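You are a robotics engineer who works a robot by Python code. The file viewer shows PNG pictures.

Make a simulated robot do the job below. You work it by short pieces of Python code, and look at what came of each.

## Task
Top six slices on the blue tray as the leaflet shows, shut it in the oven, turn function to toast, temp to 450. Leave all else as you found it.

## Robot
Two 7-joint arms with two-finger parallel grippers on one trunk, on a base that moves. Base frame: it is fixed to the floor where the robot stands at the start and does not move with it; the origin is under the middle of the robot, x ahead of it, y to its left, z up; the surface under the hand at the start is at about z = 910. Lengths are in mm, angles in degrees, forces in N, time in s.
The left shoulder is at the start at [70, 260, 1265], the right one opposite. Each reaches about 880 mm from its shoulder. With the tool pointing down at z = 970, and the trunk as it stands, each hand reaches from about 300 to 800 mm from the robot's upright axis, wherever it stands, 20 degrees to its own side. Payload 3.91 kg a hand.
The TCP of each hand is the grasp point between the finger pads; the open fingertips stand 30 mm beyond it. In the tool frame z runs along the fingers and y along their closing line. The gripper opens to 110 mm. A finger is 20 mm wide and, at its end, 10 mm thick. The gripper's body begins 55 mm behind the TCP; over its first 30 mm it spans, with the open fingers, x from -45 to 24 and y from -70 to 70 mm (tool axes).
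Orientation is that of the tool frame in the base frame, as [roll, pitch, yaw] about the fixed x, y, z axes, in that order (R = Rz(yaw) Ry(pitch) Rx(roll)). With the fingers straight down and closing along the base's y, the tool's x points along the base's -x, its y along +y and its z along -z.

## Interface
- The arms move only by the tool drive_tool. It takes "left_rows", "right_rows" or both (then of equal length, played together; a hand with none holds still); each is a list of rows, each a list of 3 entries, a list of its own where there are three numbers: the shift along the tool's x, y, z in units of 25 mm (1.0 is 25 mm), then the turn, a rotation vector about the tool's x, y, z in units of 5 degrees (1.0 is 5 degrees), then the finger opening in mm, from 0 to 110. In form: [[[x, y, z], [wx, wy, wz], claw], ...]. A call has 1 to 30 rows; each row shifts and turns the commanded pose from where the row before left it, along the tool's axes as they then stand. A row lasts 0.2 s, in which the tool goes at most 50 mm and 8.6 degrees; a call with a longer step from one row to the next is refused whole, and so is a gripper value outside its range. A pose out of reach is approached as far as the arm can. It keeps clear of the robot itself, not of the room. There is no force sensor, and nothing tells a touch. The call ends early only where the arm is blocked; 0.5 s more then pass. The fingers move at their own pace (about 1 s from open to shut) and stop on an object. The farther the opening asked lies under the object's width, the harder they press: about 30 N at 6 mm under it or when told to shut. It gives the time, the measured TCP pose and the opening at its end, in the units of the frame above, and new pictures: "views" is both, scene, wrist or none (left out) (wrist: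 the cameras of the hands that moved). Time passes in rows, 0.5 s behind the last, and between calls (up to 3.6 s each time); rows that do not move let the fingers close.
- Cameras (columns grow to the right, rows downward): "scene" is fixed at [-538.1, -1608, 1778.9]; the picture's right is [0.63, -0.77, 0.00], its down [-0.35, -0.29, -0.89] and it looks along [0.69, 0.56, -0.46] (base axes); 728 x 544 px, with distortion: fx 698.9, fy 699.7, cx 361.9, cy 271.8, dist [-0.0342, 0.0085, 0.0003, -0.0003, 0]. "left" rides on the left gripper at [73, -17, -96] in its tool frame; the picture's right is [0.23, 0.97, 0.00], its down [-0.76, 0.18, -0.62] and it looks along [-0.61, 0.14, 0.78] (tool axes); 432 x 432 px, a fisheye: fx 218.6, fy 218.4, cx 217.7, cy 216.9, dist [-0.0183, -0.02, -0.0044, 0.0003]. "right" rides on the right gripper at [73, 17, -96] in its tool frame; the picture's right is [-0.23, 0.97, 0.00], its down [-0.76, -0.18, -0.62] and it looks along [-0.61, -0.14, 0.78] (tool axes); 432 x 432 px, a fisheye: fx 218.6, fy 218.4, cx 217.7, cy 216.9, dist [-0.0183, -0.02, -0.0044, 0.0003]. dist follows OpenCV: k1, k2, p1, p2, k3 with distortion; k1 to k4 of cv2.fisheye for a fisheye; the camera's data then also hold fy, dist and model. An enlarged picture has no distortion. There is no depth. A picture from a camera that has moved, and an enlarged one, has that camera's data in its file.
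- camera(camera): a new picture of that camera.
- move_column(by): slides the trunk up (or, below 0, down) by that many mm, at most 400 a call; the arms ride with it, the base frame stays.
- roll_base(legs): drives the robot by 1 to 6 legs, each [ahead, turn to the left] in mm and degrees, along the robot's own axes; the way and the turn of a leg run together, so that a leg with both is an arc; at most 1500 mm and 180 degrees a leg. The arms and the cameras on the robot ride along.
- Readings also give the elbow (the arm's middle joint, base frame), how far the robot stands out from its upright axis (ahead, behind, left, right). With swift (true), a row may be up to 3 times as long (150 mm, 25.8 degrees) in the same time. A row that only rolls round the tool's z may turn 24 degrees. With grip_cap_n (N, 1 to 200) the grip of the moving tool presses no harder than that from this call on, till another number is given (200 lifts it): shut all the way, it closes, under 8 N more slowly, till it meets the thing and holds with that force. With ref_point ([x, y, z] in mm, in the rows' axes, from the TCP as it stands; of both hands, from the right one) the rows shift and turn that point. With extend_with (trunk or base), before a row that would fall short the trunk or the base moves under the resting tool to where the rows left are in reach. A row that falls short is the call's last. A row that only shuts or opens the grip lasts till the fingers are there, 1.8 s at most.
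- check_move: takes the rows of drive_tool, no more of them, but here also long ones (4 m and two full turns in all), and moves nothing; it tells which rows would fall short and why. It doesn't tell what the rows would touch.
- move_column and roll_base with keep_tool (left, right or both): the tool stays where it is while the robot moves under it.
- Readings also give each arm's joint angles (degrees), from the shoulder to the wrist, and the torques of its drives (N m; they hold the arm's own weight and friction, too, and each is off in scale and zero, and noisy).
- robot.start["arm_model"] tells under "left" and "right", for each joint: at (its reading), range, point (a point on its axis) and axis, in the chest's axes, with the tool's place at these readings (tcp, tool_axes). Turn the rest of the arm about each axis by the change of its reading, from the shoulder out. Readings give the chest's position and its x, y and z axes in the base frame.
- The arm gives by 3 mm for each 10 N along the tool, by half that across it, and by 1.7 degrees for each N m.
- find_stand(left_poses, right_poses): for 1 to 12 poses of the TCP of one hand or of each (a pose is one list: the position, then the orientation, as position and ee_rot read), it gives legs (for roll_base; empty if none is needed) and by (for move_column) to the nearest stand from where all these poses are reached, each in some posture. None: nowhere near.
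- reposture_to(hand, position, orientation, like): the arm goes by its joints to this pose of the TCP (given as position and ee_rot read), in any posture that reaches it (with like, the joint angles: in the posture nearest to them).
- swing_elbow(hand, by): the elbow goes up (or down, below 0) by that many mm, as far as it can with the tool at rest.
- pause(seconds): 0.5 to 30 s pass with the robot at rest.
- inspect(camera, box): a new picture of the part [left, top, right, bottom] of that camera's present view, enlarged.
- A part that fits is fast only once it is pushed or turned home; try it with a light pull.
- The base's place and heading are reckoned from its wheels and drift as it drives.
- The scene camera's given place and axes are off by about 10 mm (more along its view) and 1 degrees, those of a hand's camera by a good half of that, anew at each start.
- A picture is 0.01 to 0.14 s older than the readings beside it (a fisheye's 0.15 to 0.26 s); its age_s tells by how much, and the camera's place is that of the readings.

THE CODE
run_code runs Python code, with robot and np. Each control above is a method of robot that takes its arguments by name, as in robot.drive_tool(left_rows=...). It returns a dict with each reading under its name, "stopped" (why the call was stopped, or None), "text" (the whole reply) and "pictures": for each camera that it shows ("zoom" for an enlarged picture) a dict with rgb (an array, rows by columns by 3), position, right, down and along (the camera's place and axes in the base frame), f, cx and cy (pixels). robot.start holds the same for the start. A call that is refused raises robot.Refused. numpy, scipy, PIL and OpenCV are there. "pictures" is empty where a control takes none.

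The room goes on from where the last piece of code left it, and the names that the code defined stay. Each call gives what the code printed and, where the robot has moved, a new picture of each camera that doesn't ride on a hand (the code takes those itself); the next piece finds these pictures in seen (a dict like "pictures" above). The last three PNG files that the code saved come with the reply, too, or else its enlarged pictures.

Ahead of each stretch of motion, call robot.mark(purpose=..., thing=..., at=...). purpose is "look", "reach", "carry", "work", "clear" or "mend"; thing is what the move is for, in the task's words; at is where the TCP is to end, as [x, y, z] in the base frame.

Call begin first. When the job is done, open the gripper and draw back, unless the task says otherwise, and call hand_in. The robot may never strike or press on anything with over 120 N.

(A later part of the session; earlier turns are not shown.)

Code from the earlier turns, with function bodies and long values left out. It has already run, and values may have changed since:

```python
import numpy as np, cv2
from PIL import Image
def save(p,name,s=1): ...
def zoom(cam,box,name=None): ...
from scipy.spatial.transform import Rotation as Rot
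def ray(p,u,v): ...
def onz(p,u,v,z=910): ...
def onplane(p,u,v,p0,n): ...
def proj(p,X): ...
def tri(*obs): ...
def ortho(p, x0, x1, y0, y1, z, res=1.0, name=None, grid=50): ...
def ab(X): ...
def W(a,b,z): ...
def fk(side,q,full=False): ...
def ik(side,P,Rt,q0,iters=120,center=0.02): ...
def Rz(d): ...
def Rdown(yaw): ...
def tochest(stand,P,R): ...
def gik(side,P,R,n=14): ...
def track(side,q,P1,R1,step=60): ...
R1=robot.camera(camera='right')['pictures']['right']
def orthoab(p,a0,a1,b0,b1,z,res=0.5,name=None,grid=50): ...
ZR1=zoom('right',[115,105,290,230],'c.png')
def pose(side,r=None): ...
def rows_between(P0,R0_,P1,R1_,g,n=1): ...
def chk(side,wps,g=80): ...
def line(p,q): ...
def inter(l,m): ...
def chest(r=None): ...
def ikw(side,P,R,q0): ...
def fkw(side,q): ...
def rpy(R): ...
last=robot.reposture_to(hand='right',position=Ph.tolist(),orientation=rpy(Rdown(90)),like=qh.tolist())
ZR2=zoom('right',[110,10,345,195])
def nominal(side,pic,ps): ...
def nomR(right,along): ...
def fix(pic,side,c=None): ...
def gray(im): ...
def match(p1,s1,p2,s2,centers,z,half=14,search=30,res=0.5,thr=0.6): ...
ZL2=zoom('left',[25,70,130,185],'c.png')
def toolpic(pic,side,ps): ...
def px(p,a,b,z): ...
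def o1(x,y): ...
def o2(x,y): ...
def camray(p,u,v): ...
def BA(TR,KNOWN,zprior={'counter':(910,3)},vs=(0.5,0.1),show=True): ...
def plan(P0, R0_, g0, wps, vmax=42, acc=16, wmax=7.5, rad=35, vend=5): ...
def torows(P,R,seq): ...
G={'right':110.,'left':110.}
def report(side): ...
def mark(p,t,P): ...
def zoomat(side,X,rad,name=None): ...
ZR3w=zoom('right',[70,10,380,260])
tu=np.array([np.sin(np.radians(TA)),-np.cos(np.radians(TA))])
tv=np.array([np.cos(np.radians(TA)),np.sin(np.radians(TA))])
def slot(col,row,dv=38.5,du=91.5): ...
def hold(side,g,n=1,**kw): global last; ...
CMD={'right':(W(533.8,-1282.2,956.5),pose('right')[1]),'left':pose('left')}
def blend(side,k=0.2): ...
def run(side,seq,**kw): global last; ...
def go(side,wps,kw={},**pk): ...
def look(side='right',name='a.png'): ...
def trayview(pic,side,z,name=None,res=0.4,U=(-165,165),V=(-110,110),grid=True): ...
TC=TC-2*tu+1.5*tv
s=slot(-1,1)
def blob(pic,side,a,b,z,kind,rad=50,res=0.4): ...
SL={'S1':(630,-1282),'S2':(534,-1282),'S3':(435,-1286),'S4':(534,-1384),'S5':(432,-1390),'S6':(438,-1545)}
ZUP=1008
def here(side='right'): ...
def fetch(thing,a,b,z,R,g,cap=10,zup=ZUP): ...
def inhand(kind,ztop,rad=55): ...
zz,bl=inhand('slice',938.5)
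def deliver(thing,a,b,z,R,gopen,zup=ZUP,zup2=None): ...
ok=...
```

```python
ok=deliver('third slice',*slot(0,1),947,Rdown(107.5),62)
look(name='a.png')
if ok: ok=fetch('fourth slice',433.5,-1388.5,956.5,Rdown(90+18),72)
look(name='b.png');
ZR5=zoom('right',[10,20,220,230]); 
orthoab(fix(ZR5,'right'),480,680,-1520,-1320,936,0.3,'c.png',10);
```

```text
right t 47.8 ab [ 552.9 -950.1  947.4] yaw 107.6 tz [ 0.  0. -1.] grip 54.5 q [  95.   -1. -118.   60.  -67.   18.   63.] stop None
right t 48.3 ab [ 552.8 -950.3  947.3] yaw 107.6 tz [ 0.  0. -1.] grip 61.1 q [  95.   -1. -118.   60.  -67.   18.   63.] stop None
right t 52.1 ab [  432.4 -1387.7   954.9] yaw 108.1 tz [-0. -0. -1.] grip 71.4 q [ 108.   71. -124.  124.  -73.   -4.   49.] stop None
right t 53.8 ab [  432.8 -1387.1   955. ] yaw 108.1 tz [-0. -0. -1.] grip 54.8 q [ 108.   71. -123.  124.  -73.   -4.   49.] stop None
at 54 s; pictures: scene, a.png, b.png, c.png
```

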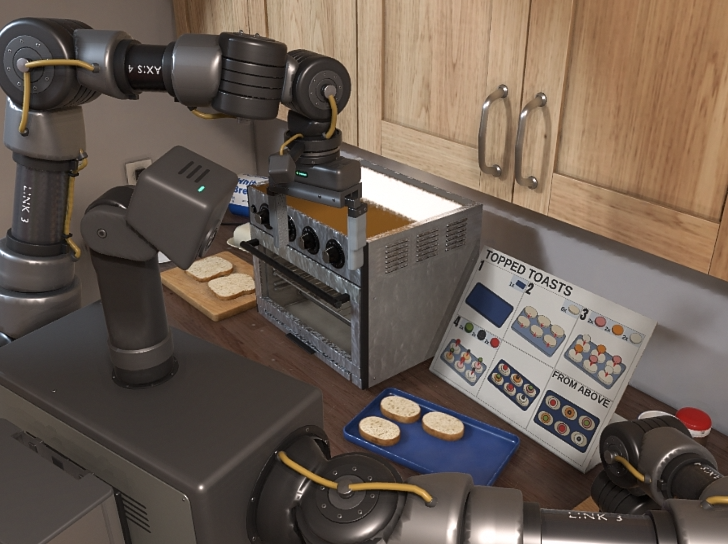

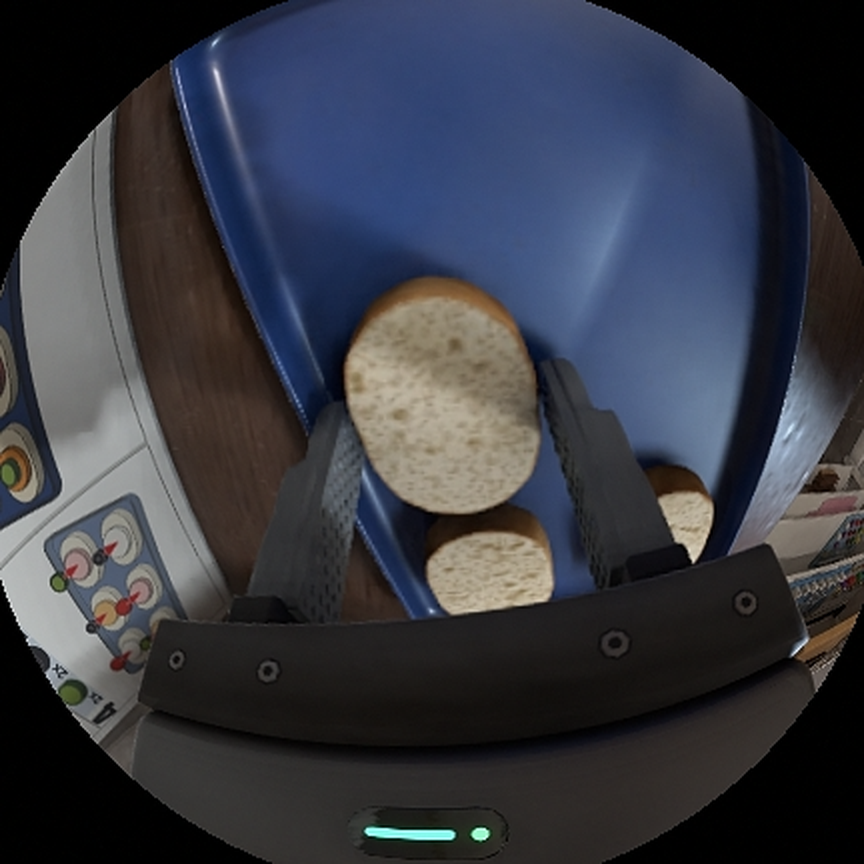

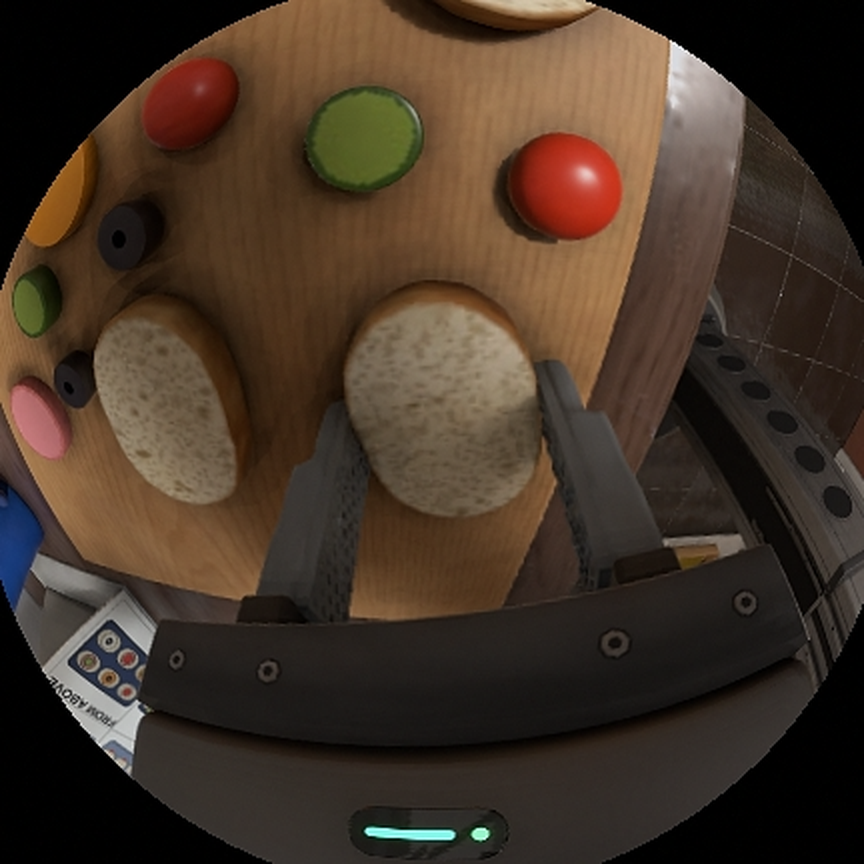

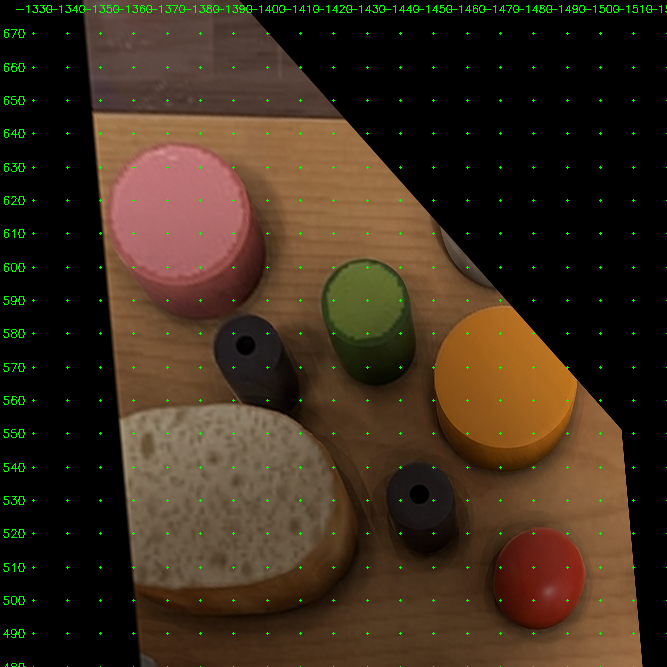

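```python
ok=deliver('fourth slice',*slot(0,-1),947,Rdown(107.5),62)
look(name='a.png')
if ok:
    h=here(); mark('reach','fifth slice',W(530.5,-1371.5,956.5))
    ok=go('right',[(W(h[0],h[1],ZUP),CMD['right'][1],62),(W(530.5,-1371.5,ZUP),Rdown(92.5),66),(W(530.5,-1371.5,982),Rdown(92.5),66)],rad=28)
look(name='b.png');
ZR6=zoom('right',[60,20,330,260]); 
orthoab(fix(ZR6,'right'),480,680,-1520,-1320,937,0.3,'c.png',10);
```

```text
right t 57.5 ab [ 481.2 -971.8  946.6] yaw 107.5 tz [-0. -0. -1.] grip 54.8 q [  97.    6. -115.   85.  -67.    9.   79.] stop None
right t 58.0 ab [ 480.7 -972.7  946.8] yaw 107.5 tz [-0. -0. -1.] grip 61.8 q [  97.    6. -115.   85.  -67.    9.   79.] stop None
right t 62.0 ab [  529.8 -1371.7   982.6] yaw 92.6 tz [-0. -0. -1.] grip 65.5 q [ 109.   60. -123.  103.  -72.    6.   55.] stop None
at 62 s; pictures: scene, a.png, b.png, c.png
```

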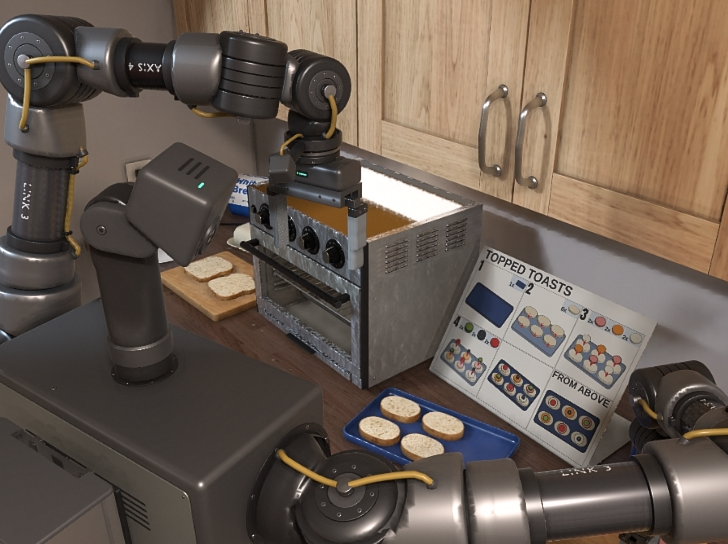

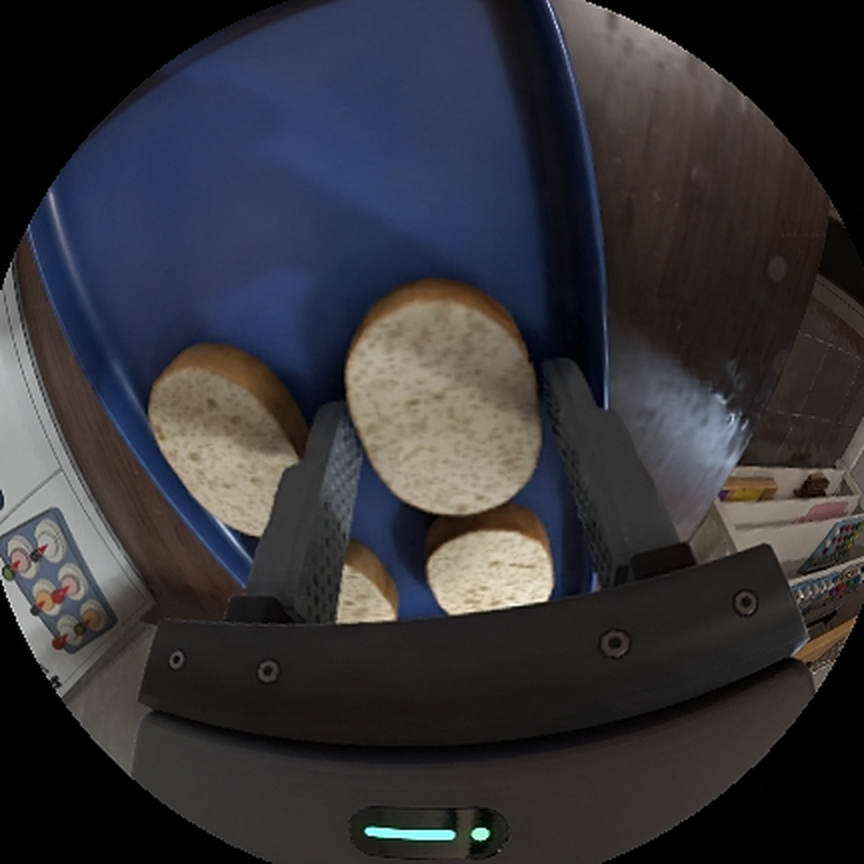

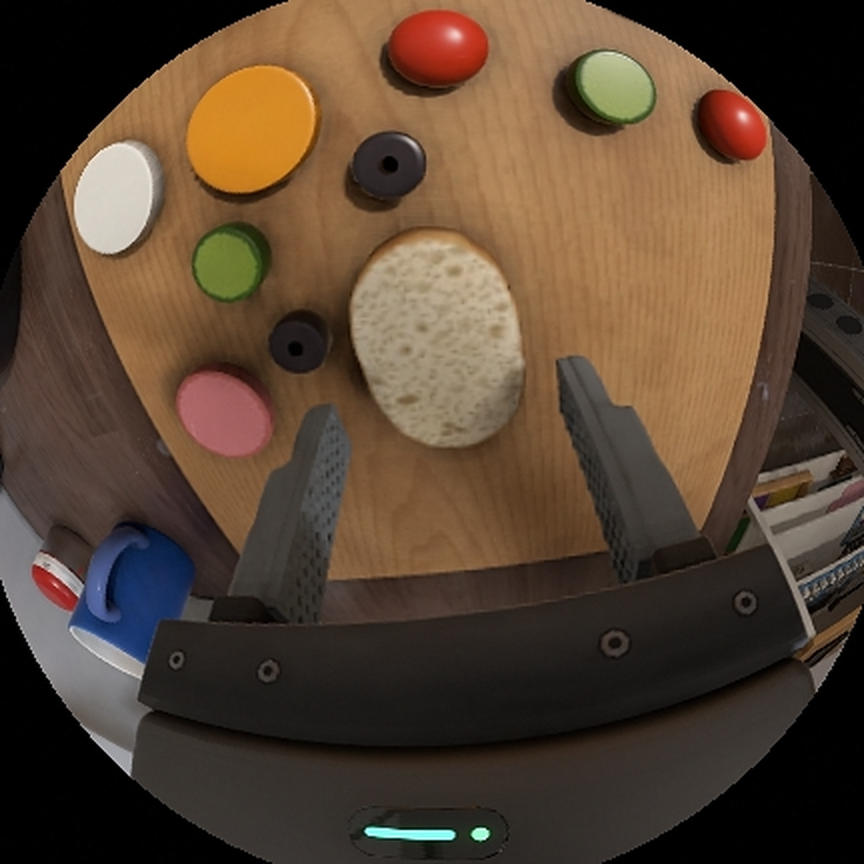

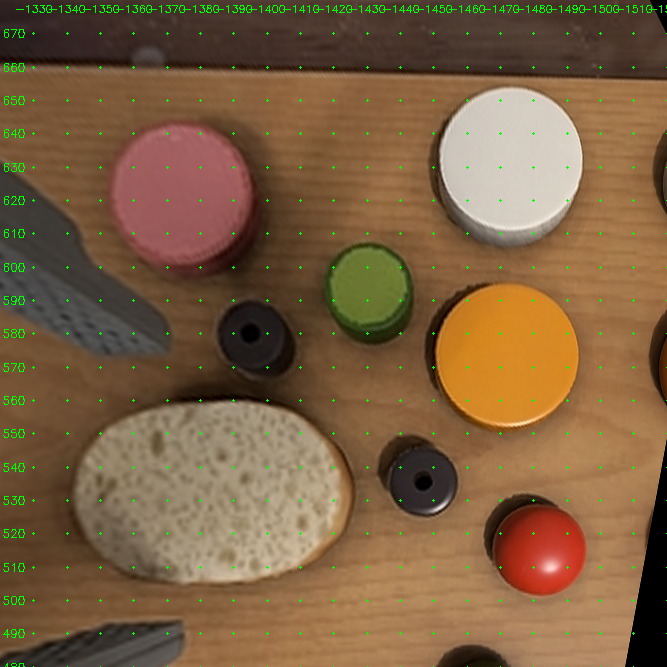

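```python
ok=go('right',[(W(531.5,-1371.5,956.5),Rdown(92.5),66)],vmax=18)
hold('right',0,grip_cap_n=10); blend('right')
look(name='b.png')
zz,bl=inhand('slice',938.5,rad=62); print(bl)
c=here(); orthoab(fix(zz,'right'),480,600,-1440,-1320,938.5,0.25,'c.png',10);
# reach test for the sixth slice with a lean about the closing axis
def lean(R,d): return R@Rot.from_euler('y',d,degrees=True).as_matrix()
print(ab(lean(Rdown(94),10)[:,2]))
for d in (0,8,14):
    s5=slot(1,1); s6=slot(1,-1)
    r=chk('right',[(W(531,-1371,1010),Rdown(92.5)),(W(*s5,1010),Rdown(107.5)),(W(*s5,947),Rdown(107.5)),(W(*s5,1008),Rdown(107.5)),(W(437,-1544,1000),lean(Rdown(94),d)),(W(437,-1544,957),lean(Rdown(94),d)),(W(437,-1544,1005),lean(Rdown(94),d)),(W(*s6,1005),lean(Rdown(107.5),d)),(W(*s6,947),lean(Rdown(107.5),d))])
    print(d,r['text'])
```

```text
right t 63.0 ab [  529.8 -1372.1   956.7] yaw 92.6 tz [ 0.  0. -1.] grip 65.5 q [ 105.   60. -123.  101.  -69.    4.   54.] stop None
right t 64.2 ab [  529.8 -1371.6   956.9] yaw 92.6 tz [ 0.  0. -1.] grip 54.3 q [ 105.   60. -123.  101.  -69.    4.   54.] stop None
[  531.97 -1385.32     0.52    78.65    53.44]
[ 0.01 -0.17 -0.98]
0 right hand would fall short: row 5, 7 (row 5: joint 3, 5 at its end (1 is at the shoulder); short by 32.0 mm and 1.0 degrees; another posture of the arm reaches the last pose; with extend_with the robot looks for a place from which the rows are in reach)
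8 right hand would fall short: row 5, 7 (row 5: joint 3, 5 at its end (1 is at the shoulder); short by 31.0 mm and 1.0 degrees; another posture of the arm reaches the last pose; with extend_with the robot looks for a place from which the rows are in reach)
14 right hand would fall short: row 5, 7 (row 5: joint 3, 5 at its end (1 is at the shoulder); short by 35.0 mm and 1.0 degrees; another posture of the arm reaches the last pose; with extend_with the robot looks for a place from which the rows are in reach)
at 64 s; pictures: scene, b.png, c.png
```

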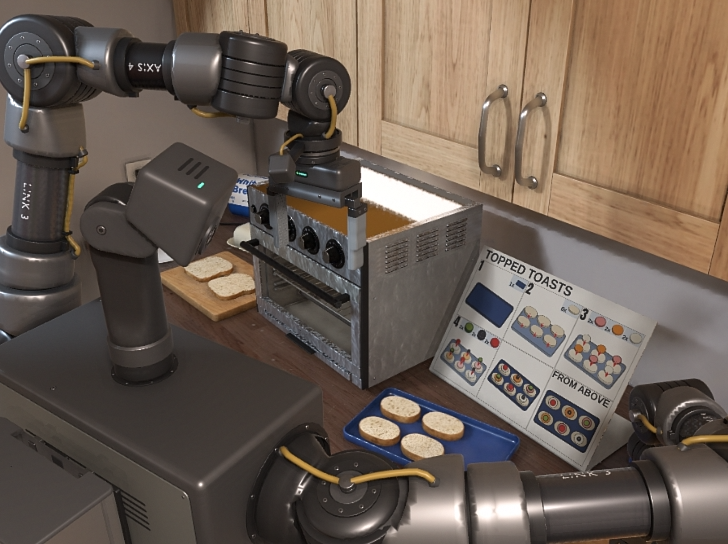

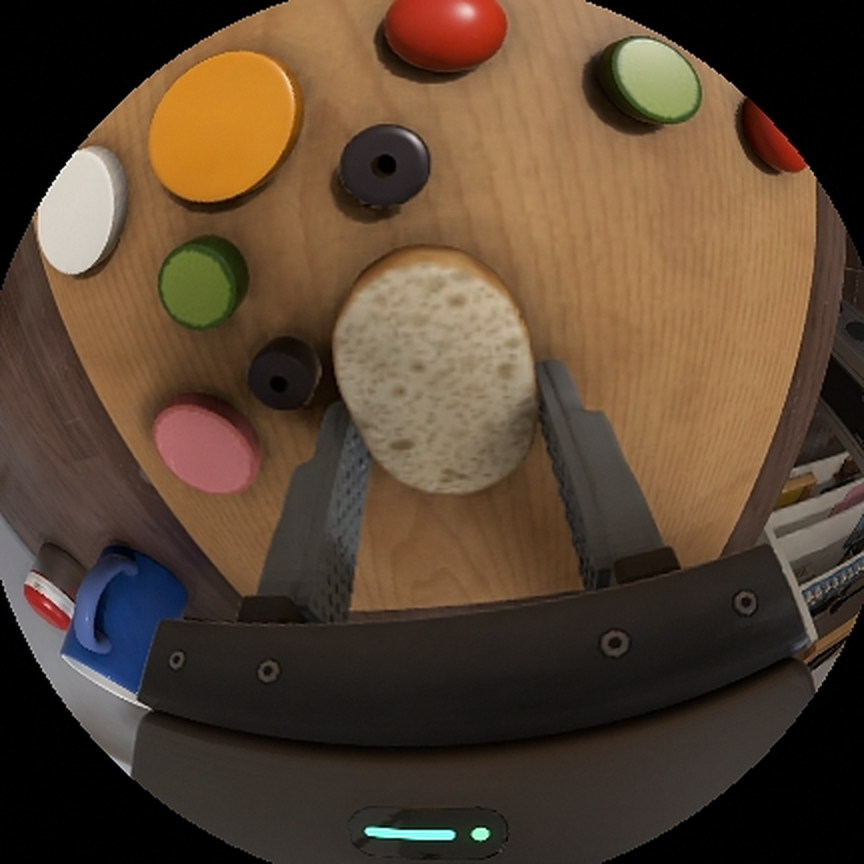

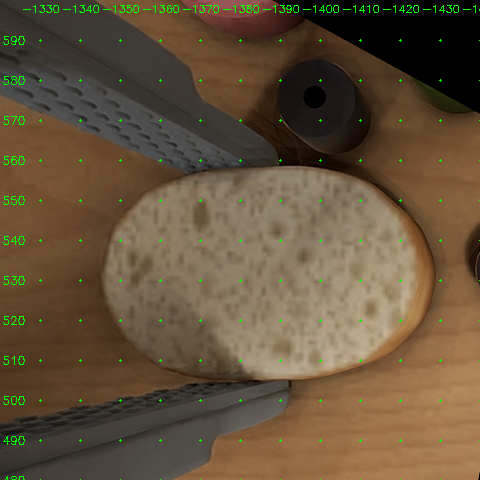

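```python
for dz in (40,60,90):
    s5=slot(1,1); s6=slot(1,-1); s1=slot(-1,1)
    w=[(W(531,-1371,1010),Rdown(92.5)),(W(*s5,1010),Rdown(107.5)),(W(*s5,947),Rdown(107.5))]
    w2=[(W(*s5,1008-dz),Rdown(107.5)),(W(437,-1544,1000-dz),Rdown(94)),(W(437,-1544,957-dz),Rdown(94)),(W(437,-1544,1005-dz),Rdown(94)),(W(*s6,1005-dz),Rdown(107.5)),(W(*s6,947-dz),Rdown(107.5)),
        (W(640,-1550,1005-dz),Rdown(90)),(W(640,-1550,950-dz),Rdown(90)),(W(*s1,1010-dz),Rdown(107.5)),(W(*s1,955-dz),Rdown(107.5))]
    print(dz,chk('right',w+w2)['text'])
```

```text
40 every row is in reach
60 every row is in reach
90 every row is in reach
at 64 s; pictures: scene
```

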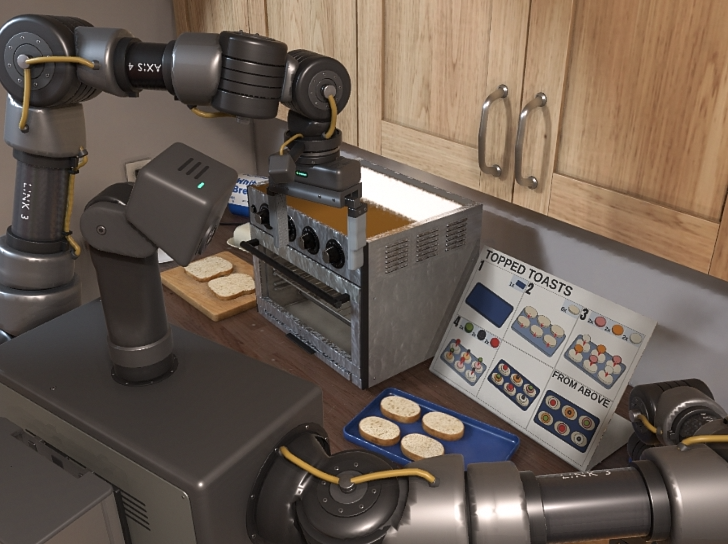

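```python
ok=deliver('fifth slice',*(slot(1,1)-11*tu),947,Rdown(107.5),62)
look(name='a.png')
def column(by,**kw):
    global last
    z0=last['chest position'][2]
    last=robot.move_column(by=by,**kw)
    for s_ in('left','right'):
        P,R=CMD[s_]; CMD[s_]=(P+np.array([0,0,by]),R); blend(s_,0.4)
    report('right'); print(last['chest position'])
if ok:
    column(75)
    mark('reach','sixth slice',W(437,-1544,956.5))
    ok=go('right',[(W(437,-1544,1008),Rdown(94),72),(W(437,-1544,956.5),Rdown(94),72)],rad=28)
    if ok: hold('right',0,grip_cap_n=10); blend('right')
look(name='b.png');
```

```text
right t 67.5 ab [  581.  -1024.5   947.4] yaw 107.2 tz [-0.01  0.   -1.  ] grip 54.3 q [  97.    9. -120.   67.  -66.   17.   60.] stop None
right t 68.0 ab [  580.7 -1025.2   947.6] yaw 107.2 tz [-0.01  0.   -1.  ] grip 62.5 q [  97.    9. -120.   68.  -66.   17.   60.] stop None
right t 69.5 ab [  580.8 -1024.9  1020.8] yaw 107.2 tz [-0.01  0.   -1.  ] grip 62.4 q [  97.    9. -119.   68.  -66.   17.   60.] stop None
[-285.9, -1027.1, 1338.5]
right t 73.7 ab [  438.  -1545.2   958.1] yaw 94.0 tz [ 0. -0. -1.] grip 72.5 q [ 102.   86. -128.  101.  -64.   -4.   27.] stop None
right t 75.8 ab [  437.4 -1545.3   959.5] yaw 94.0 tz [-0. -0. -1.] grip 54.7 q [ 102.   86. -128.  100.  -64.   -4.   27.] stop None
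at 76 s; pictures: scene, a.png, b.png
```

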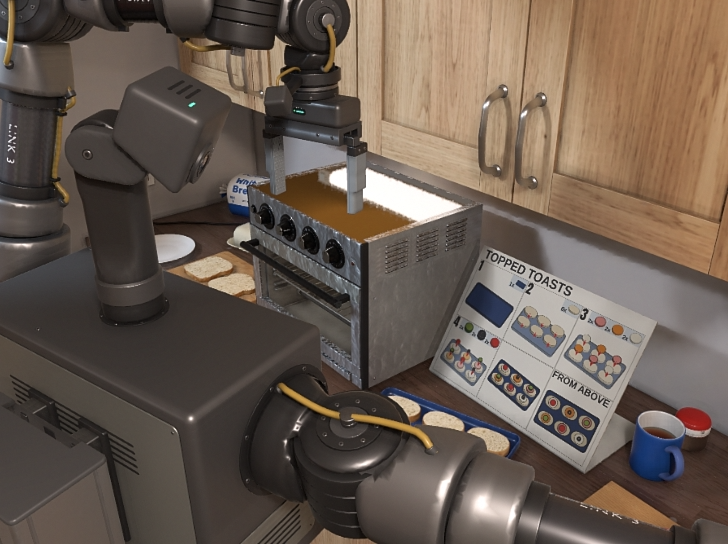

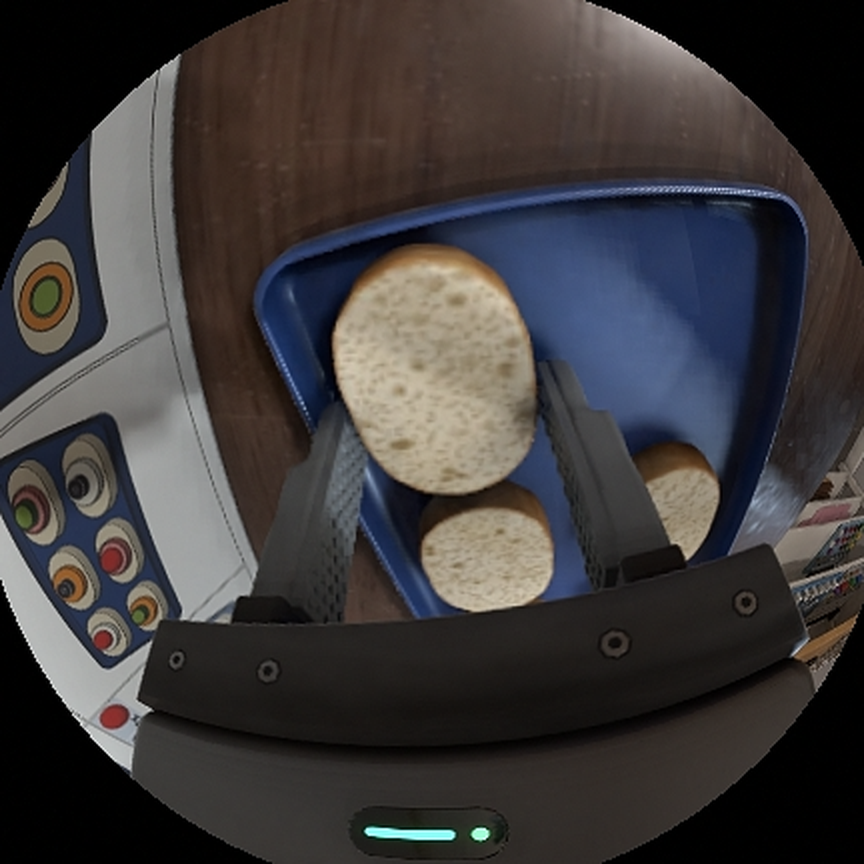

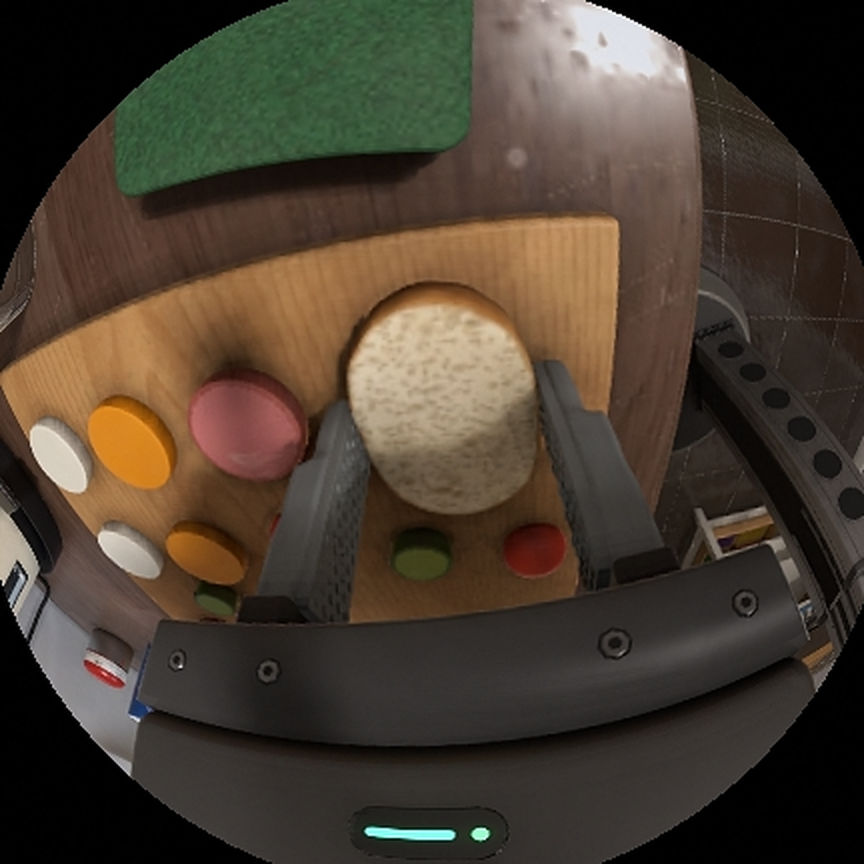

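```python
ZR7=zoom('right',[5,165,165,325],'b.png'); ZR7b=zoom('right',[180,245,295,305],'c.png')
ok=deliver('sixth slice',*slot(1,-1),948,Rdown(107.5),62)
look(name='a.png');
```

```text
right t 80.6 ab [  507.1 -1059.3   949.4] yaw 107.6 tz [ 0.01  0.   -1.  ] grip 54.7 q [  88.   18. -114.   86.  -65.   -0.   69.] stop None
right t 81.2 ab [  506.9 -1058.9   949.1] yaw 107.7 tz [ 0.01  0.   -1.  ] grip 62.3 q [  88.   18. -114.   86.  -65.   -0.   69.] stop None
at 81 s; pictures: scene, b.png, c.png, a.png
```

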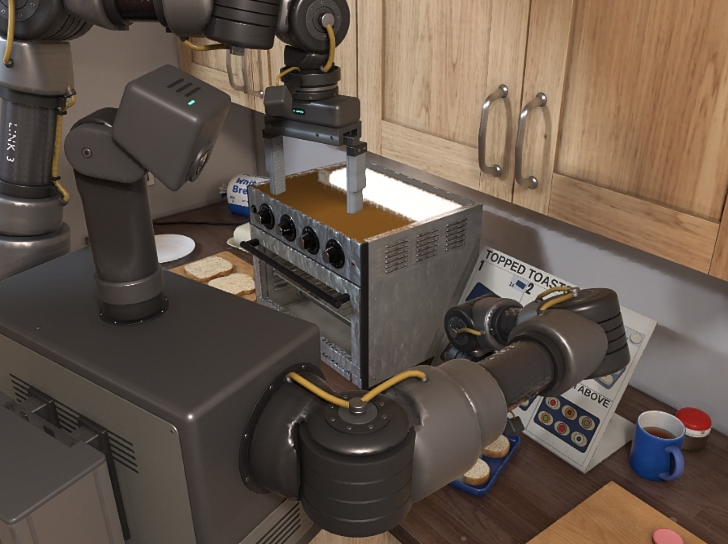

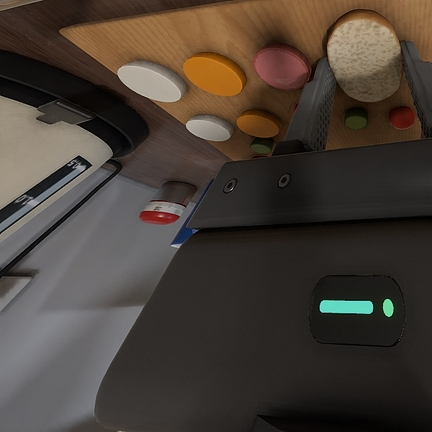

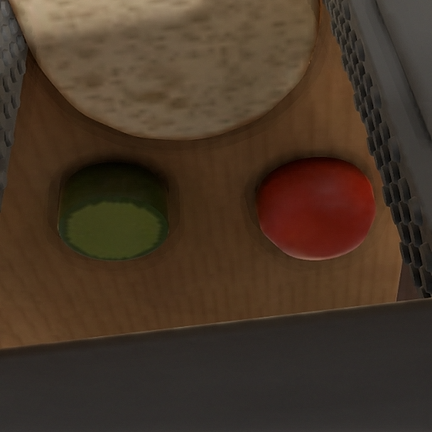

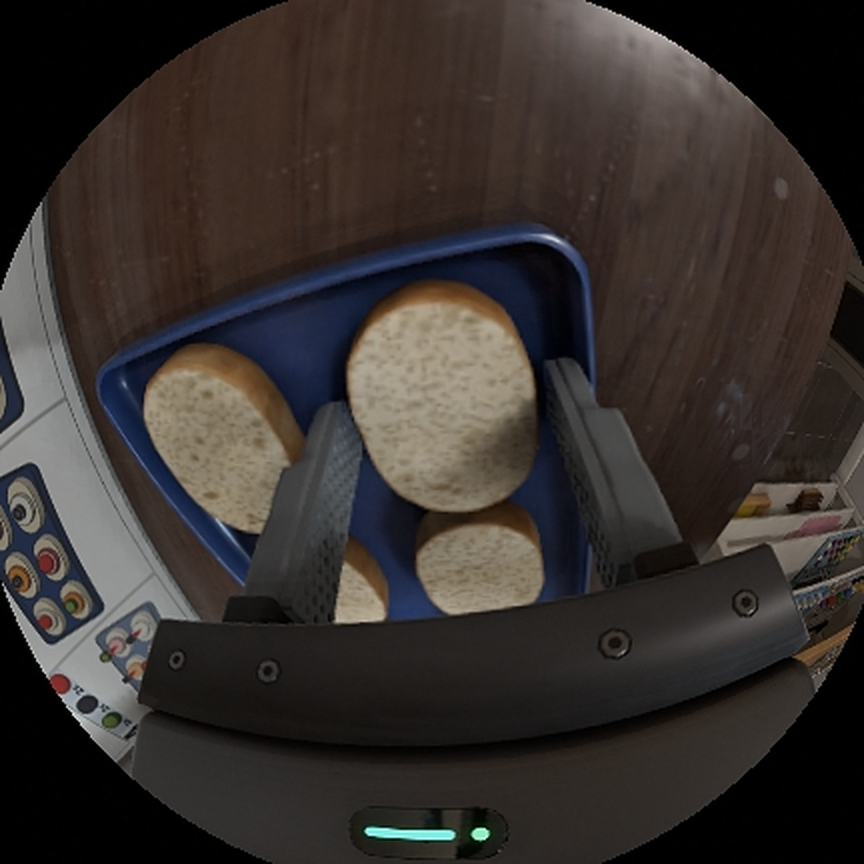

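```python
TP={'P1':('pink',629,-1371,930),'P2':('pink',517,-1546,930),'W1':('white',640,-1475,931),'W2':('white',639,-1549,931),'O1':('orange',578,-1474,929),'O2':('orange',578,-1549,929),
'G1':('green',597,-1430,935),'G2':('green',466,-1467,935),'T1':('red',515,-1483,930),'T2':('red',415,-1460,930),'K1':('olive',581,-1394,934),'K2':('olive',537,-1446,934)}
for k,(kind,a,b,z) in TP.items():
    print(k)
    for nm,p_ in (('R1',ZR1),('R2',ZR2),('R5',ZR5),('R6',ZR6),('R7',ZR7)):
        uv=proj(fix(p_,'right'),W(a,b,z))[0]
        if not(15<uv[0]<417 and 15<uv[1]<417): continue
        print('   ',nm,blob(p_,'right',a,b,z,kind,rad=35,res=0.25))
ims=[orthoab(fix(p_,'right'),380,690,-1600,-1330,920.5,0.5,grid=0) for p_ in (ZR5,ZR7,ZR7b)]
orthoab(fix(ZR5,'right'),480,690,-1520,-1330,920.5,0.25,'a.png',10);
orthoab(fix(ZR7,'right'),480,690,-1600,-1410,920.5,0.25,'b.png',10);
orthoab(fix(ZR7b,'right'),380,500,-1500,-1400,920.5,0.2,'c.png',10);
print(ab(fix(ZR5,'right')['position']),ab(fix(ZR7,'right')['position']))
```

```text
P1
    R1 [  629.99 -1366.86    81.15    44.91    43.27]
    R2 [  629.46 -1371.18   -81.42    43.93    43.06]
    R5 [  625.29 -1368.05    84.99    45.03    43.58]
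    R6 [  627.47 -1369.88    87.07    43.34    42.48]
    R7 None
P2
    R1 [  516.81 -1545.28    88.25    43.25    41.81]
    R7 [  524.42 -1549.62   -11.09    31.93    15.26]
W1
    R1 [  641.06 -1471.66   -79.11    45.92    44.48]
    R2 [  640.1  -1475.97    66.39    45.91    44.78]
    R6 [  636.53 -1474.28   -83.18    46.11    43.76]
    R7 [  636.33 -1477.13   -65.6     46.58    40.02]
W2
    R1 [  640.48 -1546.68   -53.77    44.31    43.33]
    R7 [  633.64 -1550.31   -70.12    45.74    42.89]
O1
    R1 [  580.93 -1471.87    81.43    45.91    45.04]
    R2 [  579.37 -1476.09    14.09    45.97    42.56]
    R5 [  576.46 -1475.01   -52.33    48.97    28.66]
    R6 [  576.63 -1473.55    72.19    45.36    45.13]
    R7 None
O2
    R1 [  579.9  -1547.15    80.66    45.96    44.65]
    R7 [  574.72 -1547.53   -44.42    46.44    44.61]
G1
    R1 [  598.59 -1426.84    65.26    25.34    24.36]
    R2 [  597.83 -1430.69    79.45    26.06    24.56]
    R5 [  591.68 -1428.94    39.46    23.29    22.33]
    R6 [  595.49 -1430.03    45.44    24.15    23.25]
    R7 None
G2
    R1 [  465.32 -1465.27   -73.25    26.28    24.61]
    R5 [  459.99 -1466.23   -30.64    23.52    22.98]
    R6 [  465.19 -1461.17    85.25    24.84    12.95]
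    R7 None
T1
    R1 [  516.25 -1482.09    72.77    31.2     27.74]
    R5 [  510.69 -1483.69   -82.56    30.59    25.36]
    R6 [  514.6  -1483.69    -0.65    27.96    27.45]
    R7 None
T2
    R1 [  414.73 -1458.3     63.87    29.85    27.79]
    R7 [  410.63 -1460.75   -21.09    31.2     23.53]
K1
    R1 [  582.76 -1390.93   -86.54    18.68    17.49]
    R2 [  582.2  -1394.78   -86.35    17.51    17.03]
    R5 [  577.83 -1392.97   -62.6     18.6     18.56]
    R6 [  580.32 -1394.83   -78.6     17.44    16.74]
    R7 [  579.19 -1376.26   -83.79    80.52    39.87]
K2
    R1 [  538.23 -1444.39   -65.3     18.55    17.09]
    R2 [  537.71 -1447.93    -1.09    18.53    16.94]
    R5 [  534.81 -1443.9     56.12    15.05    13.59]
    R6 [  536.   -1446.84    87.62    18.39    18.18]
    R7 [  526.2  -1452.89   -23.95    66.24    39.85]
[  444.26 -1465.53  1038.28] [  431.67 -1623.92  1040.11]
at 81 s; pictures: a.png, b.png, c.png
```

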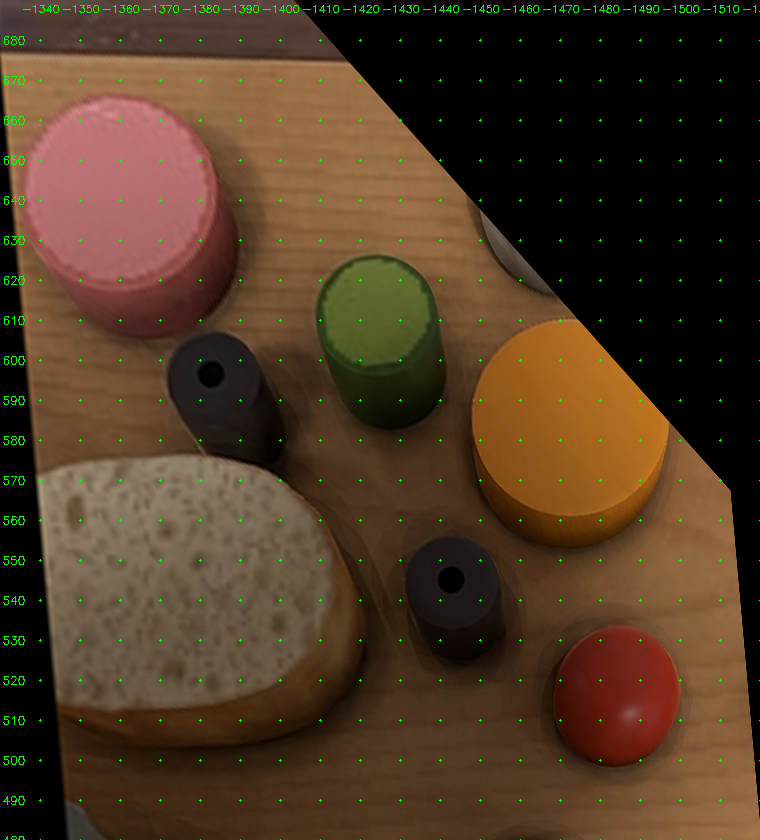

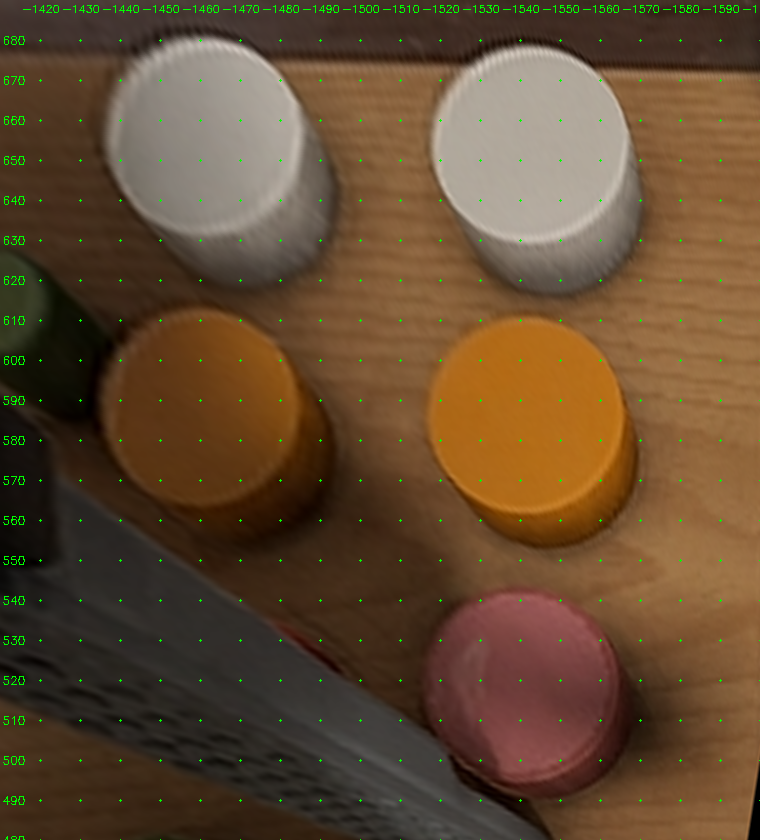

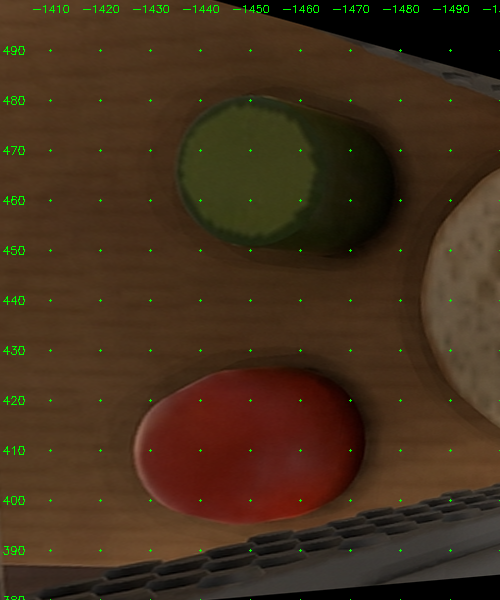

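```python
ims=[orthoab(fix(p_,s_),520,900,-1800,-1420,z,0.8,'t.png',50) for z in (907,1030) for p_,s_ in ((R1,'right'),(ZL2,'left'))]
def grid_im(p_,s_,z):
    orthoab(fix(p_,s_),520,900,-1800,-1420,z,0.8,'t.png',50); return np.array(Image.open('t.png'))
Image.fromarray(np.vstack([np.hstack([grid_im(p_,s_,z) for p_,s_ in ((R1,'right'),(ZL2,'left'))]) for z in (907,1030)])).save('a.png')
zoom('scene',[255,60,385,220],'b.png')
zl=zoom('left',[60,90,260,260],'c.png')
import os; os.remove('t.png')
```

```text
at 81 s; pictures: a.png, b.png, c.png
```

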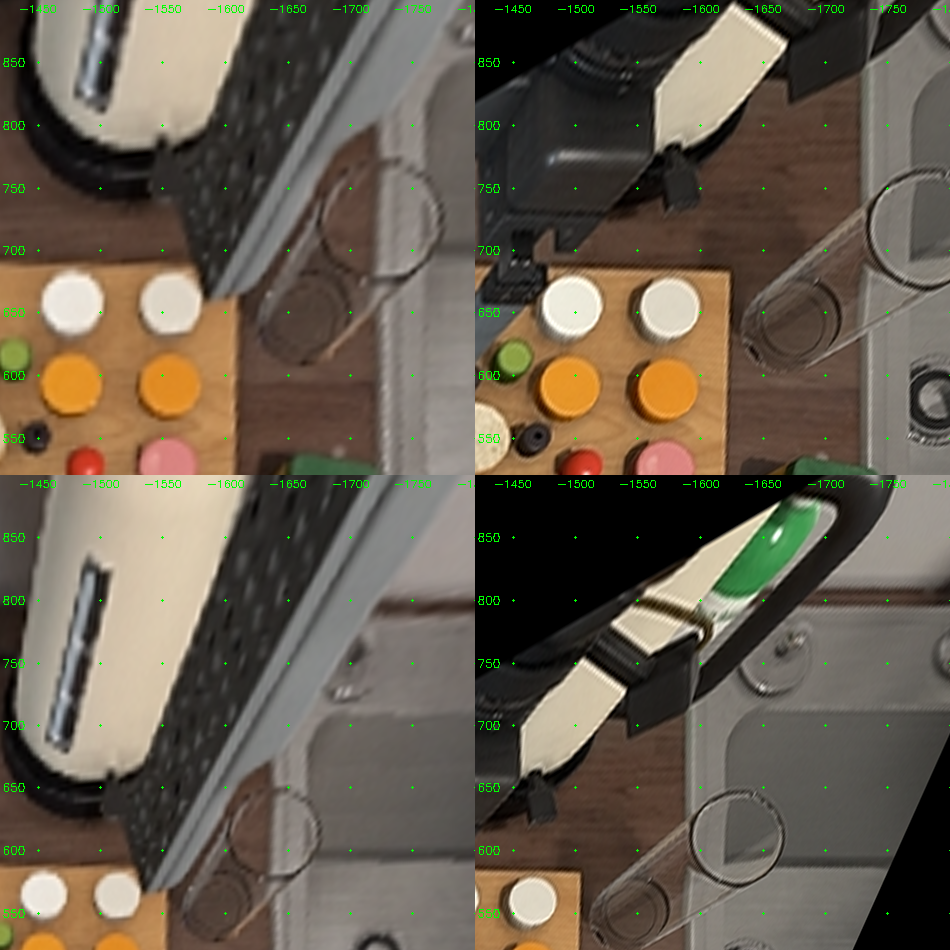

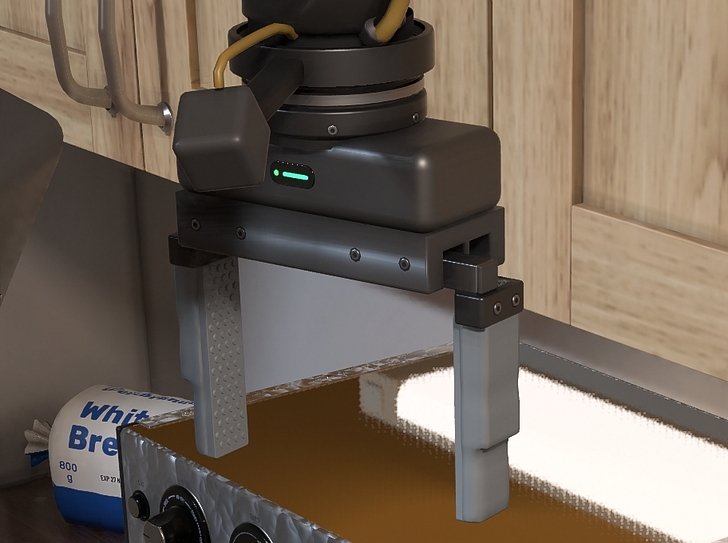

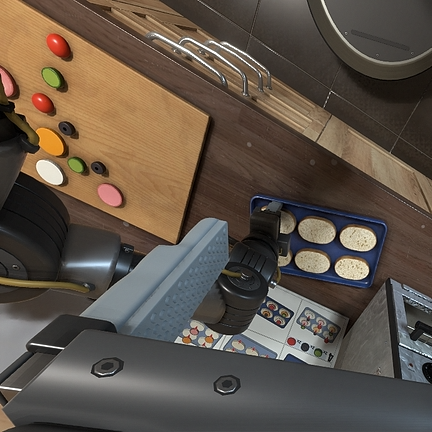

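```python
OB={'P1':(628.5,-1369,22.5),'P2':(514.5,-1546,22.5),'W1':(639,-1473.5,22.5),'W2':(638.5,-1548,22.5),'O1':(577.5,-1473.5,22.5),'O2':(577,-1547.5,22.5),
'G1':(596.5,-1429.5,13.5),'G2':(463.5,-1466,13.5),'T1':(513.5,-1483.5,15),'T2':(412.5,-1459.5,15),'K1':(581,-1393,10.5),'K2':(536.5,-1446,10.5)}
def clear(k,yaw,present,m=6):
    a,b,r=OB[k]; y=np.array([-np.sin(np.radians(yaw)),np.cos(np.radians(yaw))]); x=np.array([-y[1],y[0]]); best=99
    for o in present:
        if o==k: continue
        d=np.array(OB[o][:2])-[a,b]; dx=max(abs(d@x)-10,0); yy=abs(d@y); dy=max(r+m-yy,yy-(r+m+10),0)
        best=min(best,np.hypot(dx,dy)-OB[o][2])
    return best
pres=set(OB)
for k in ['P1','P2','O2','W2','W1','O1','K1','G1','K2','T1','G2','T2']:
    print(k,{y:round(clear(k,y,pres)) for y in range(50,141,10)}); pres.remove(k)
ZLt=zoom('left',[150,160,245,235])
trayview(ZLt,'left',927,'a.png',res=0.35)
ZR8=zoom('right',[40,90,330,320]); trayview(ZR8,'right',927,'b.png',res=0.35);
```

```text
P1 {50: 29, 60: 24, 70: 18, 80: 12, 90: 6, 100: 3, 110: 4, 120: 4, 130: 3, 140: 5}
P2 {50: 8, 60: 3, 70: 1, 80: 1, 90: 2, 100: 0, 110: 1, 120: 5, 130: 10, 140: 16}
O2 {50: 8, 60: 3, 70: 0, 80: 0, 90: 0, 100: 0, 110: 0, 120: 3, 130: 9, 140: 15}
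W2 {50: 26, 60: 32, 70: 37, 80: 41, 90: 46, 100: 43, 110: 37, 120: 32, 130: 25, 140: 19}
W1 {50: 8, 60: 3, 70: 0, 80: 0, 90: 0, 100: 0, 110: 0, 120: 3, 130: 8, 140: 15}
O1 {50: 0, 60: 0, 70: -1, 80: 1, 90: 7, 100: 11, 110: 10, 120: 5, 130: -1, 140: -5}
K1 {50: -2, 60: 1, 70: 6, 80: 10, 90: 13, 100: 16, 110: 19, 120: 18, 130: 15, 140: 12}
G1 {50: 31, 60: 27, 70: 23, 80: 21, 90: 21, 100: 22, 110: 22, 120: 21, 130: 21, 140: 23}
K2 {50: 20, 60: 22, 70: 19, 80: 16, 90: 12, 100: 8, 110: 4, 120: 1, 130: 1, 140: 2}
T1 {50: 7, 60: 8, 70: 8, 80: 8, 90: 7, 100: 9, 110: 12, 120: 17, 130: 22, 140: 26}
G2 {50: 7, 60: 5, 70: 6, 80: 7, 90: 6, 100: 5, 110: 6, 120: 9, 130: 13, 140: 18}
T2 {50: 99, 60: 99, 70: 99, 80: 99, 90: 99, 100: 99, 110: 99, 120: 99, 130: 99, 140: 99}
at 81 s; pictures: a.png, b.png
```

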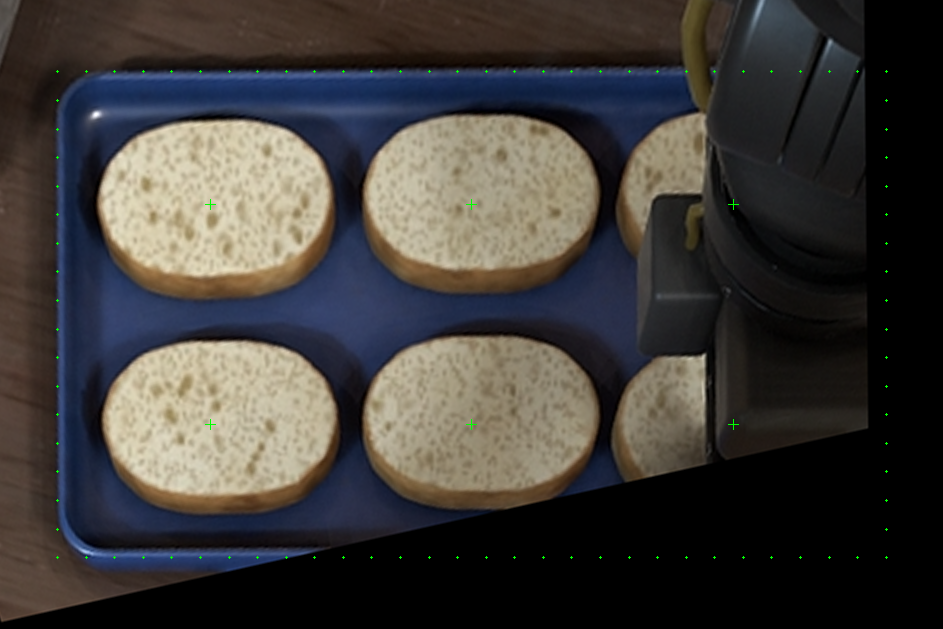

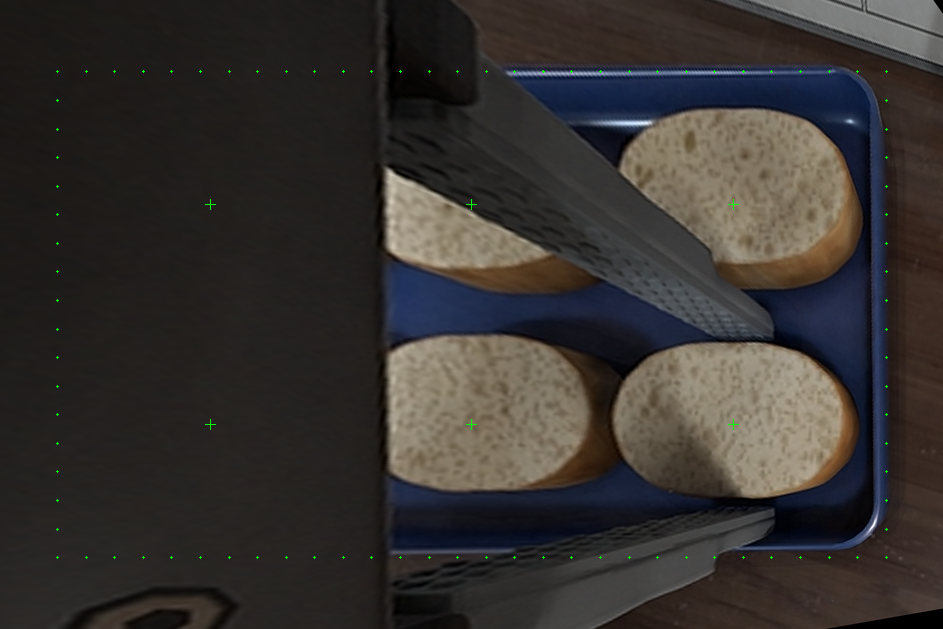

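```python
OFF={(-1,1):(1.5,1),(0,1):(2.5,2.5),(1,1):(0.5,4),(-1,-1):(2.5,1),(0,-1):(2.5,2),(1,-1):(-1,0.5)}
def spot(c,r): return slot(c,r)+OFF[(c,r)][0]*tu+OFF[(c,r)][1]*tv
ok=fetch('pink disc',628.5,-1369,952,Rdown(75),58,cap=8)
look(name='a.png'); c=here()
zz=zoomat('right',W(c[0],c[1],928),40,'b.png'); print(blob(zz,'right',c[0],c[1],928.5,'pink',rad=35,res=.25))
```

```text
right t 85.3 ab [  627.6 -1369.2   953.2] yaw 75.2 tz [-0. -0. -1.] grip 58.7 q [  89.   46. -118.   66.  -63.   10.   55.] stop None
right t 86.7 ab [  627.3 -1369.3   953.2] yaw 75.2 tz [-0. -0. -1.] grip 44.7 q [  89.   47. -118.   67.  -63.   10.   55.] stop None
[  628.81 -1371.87   -45.87    46.72    39.  ]
at 87 s; pictures: scene, a.png, b.png
```

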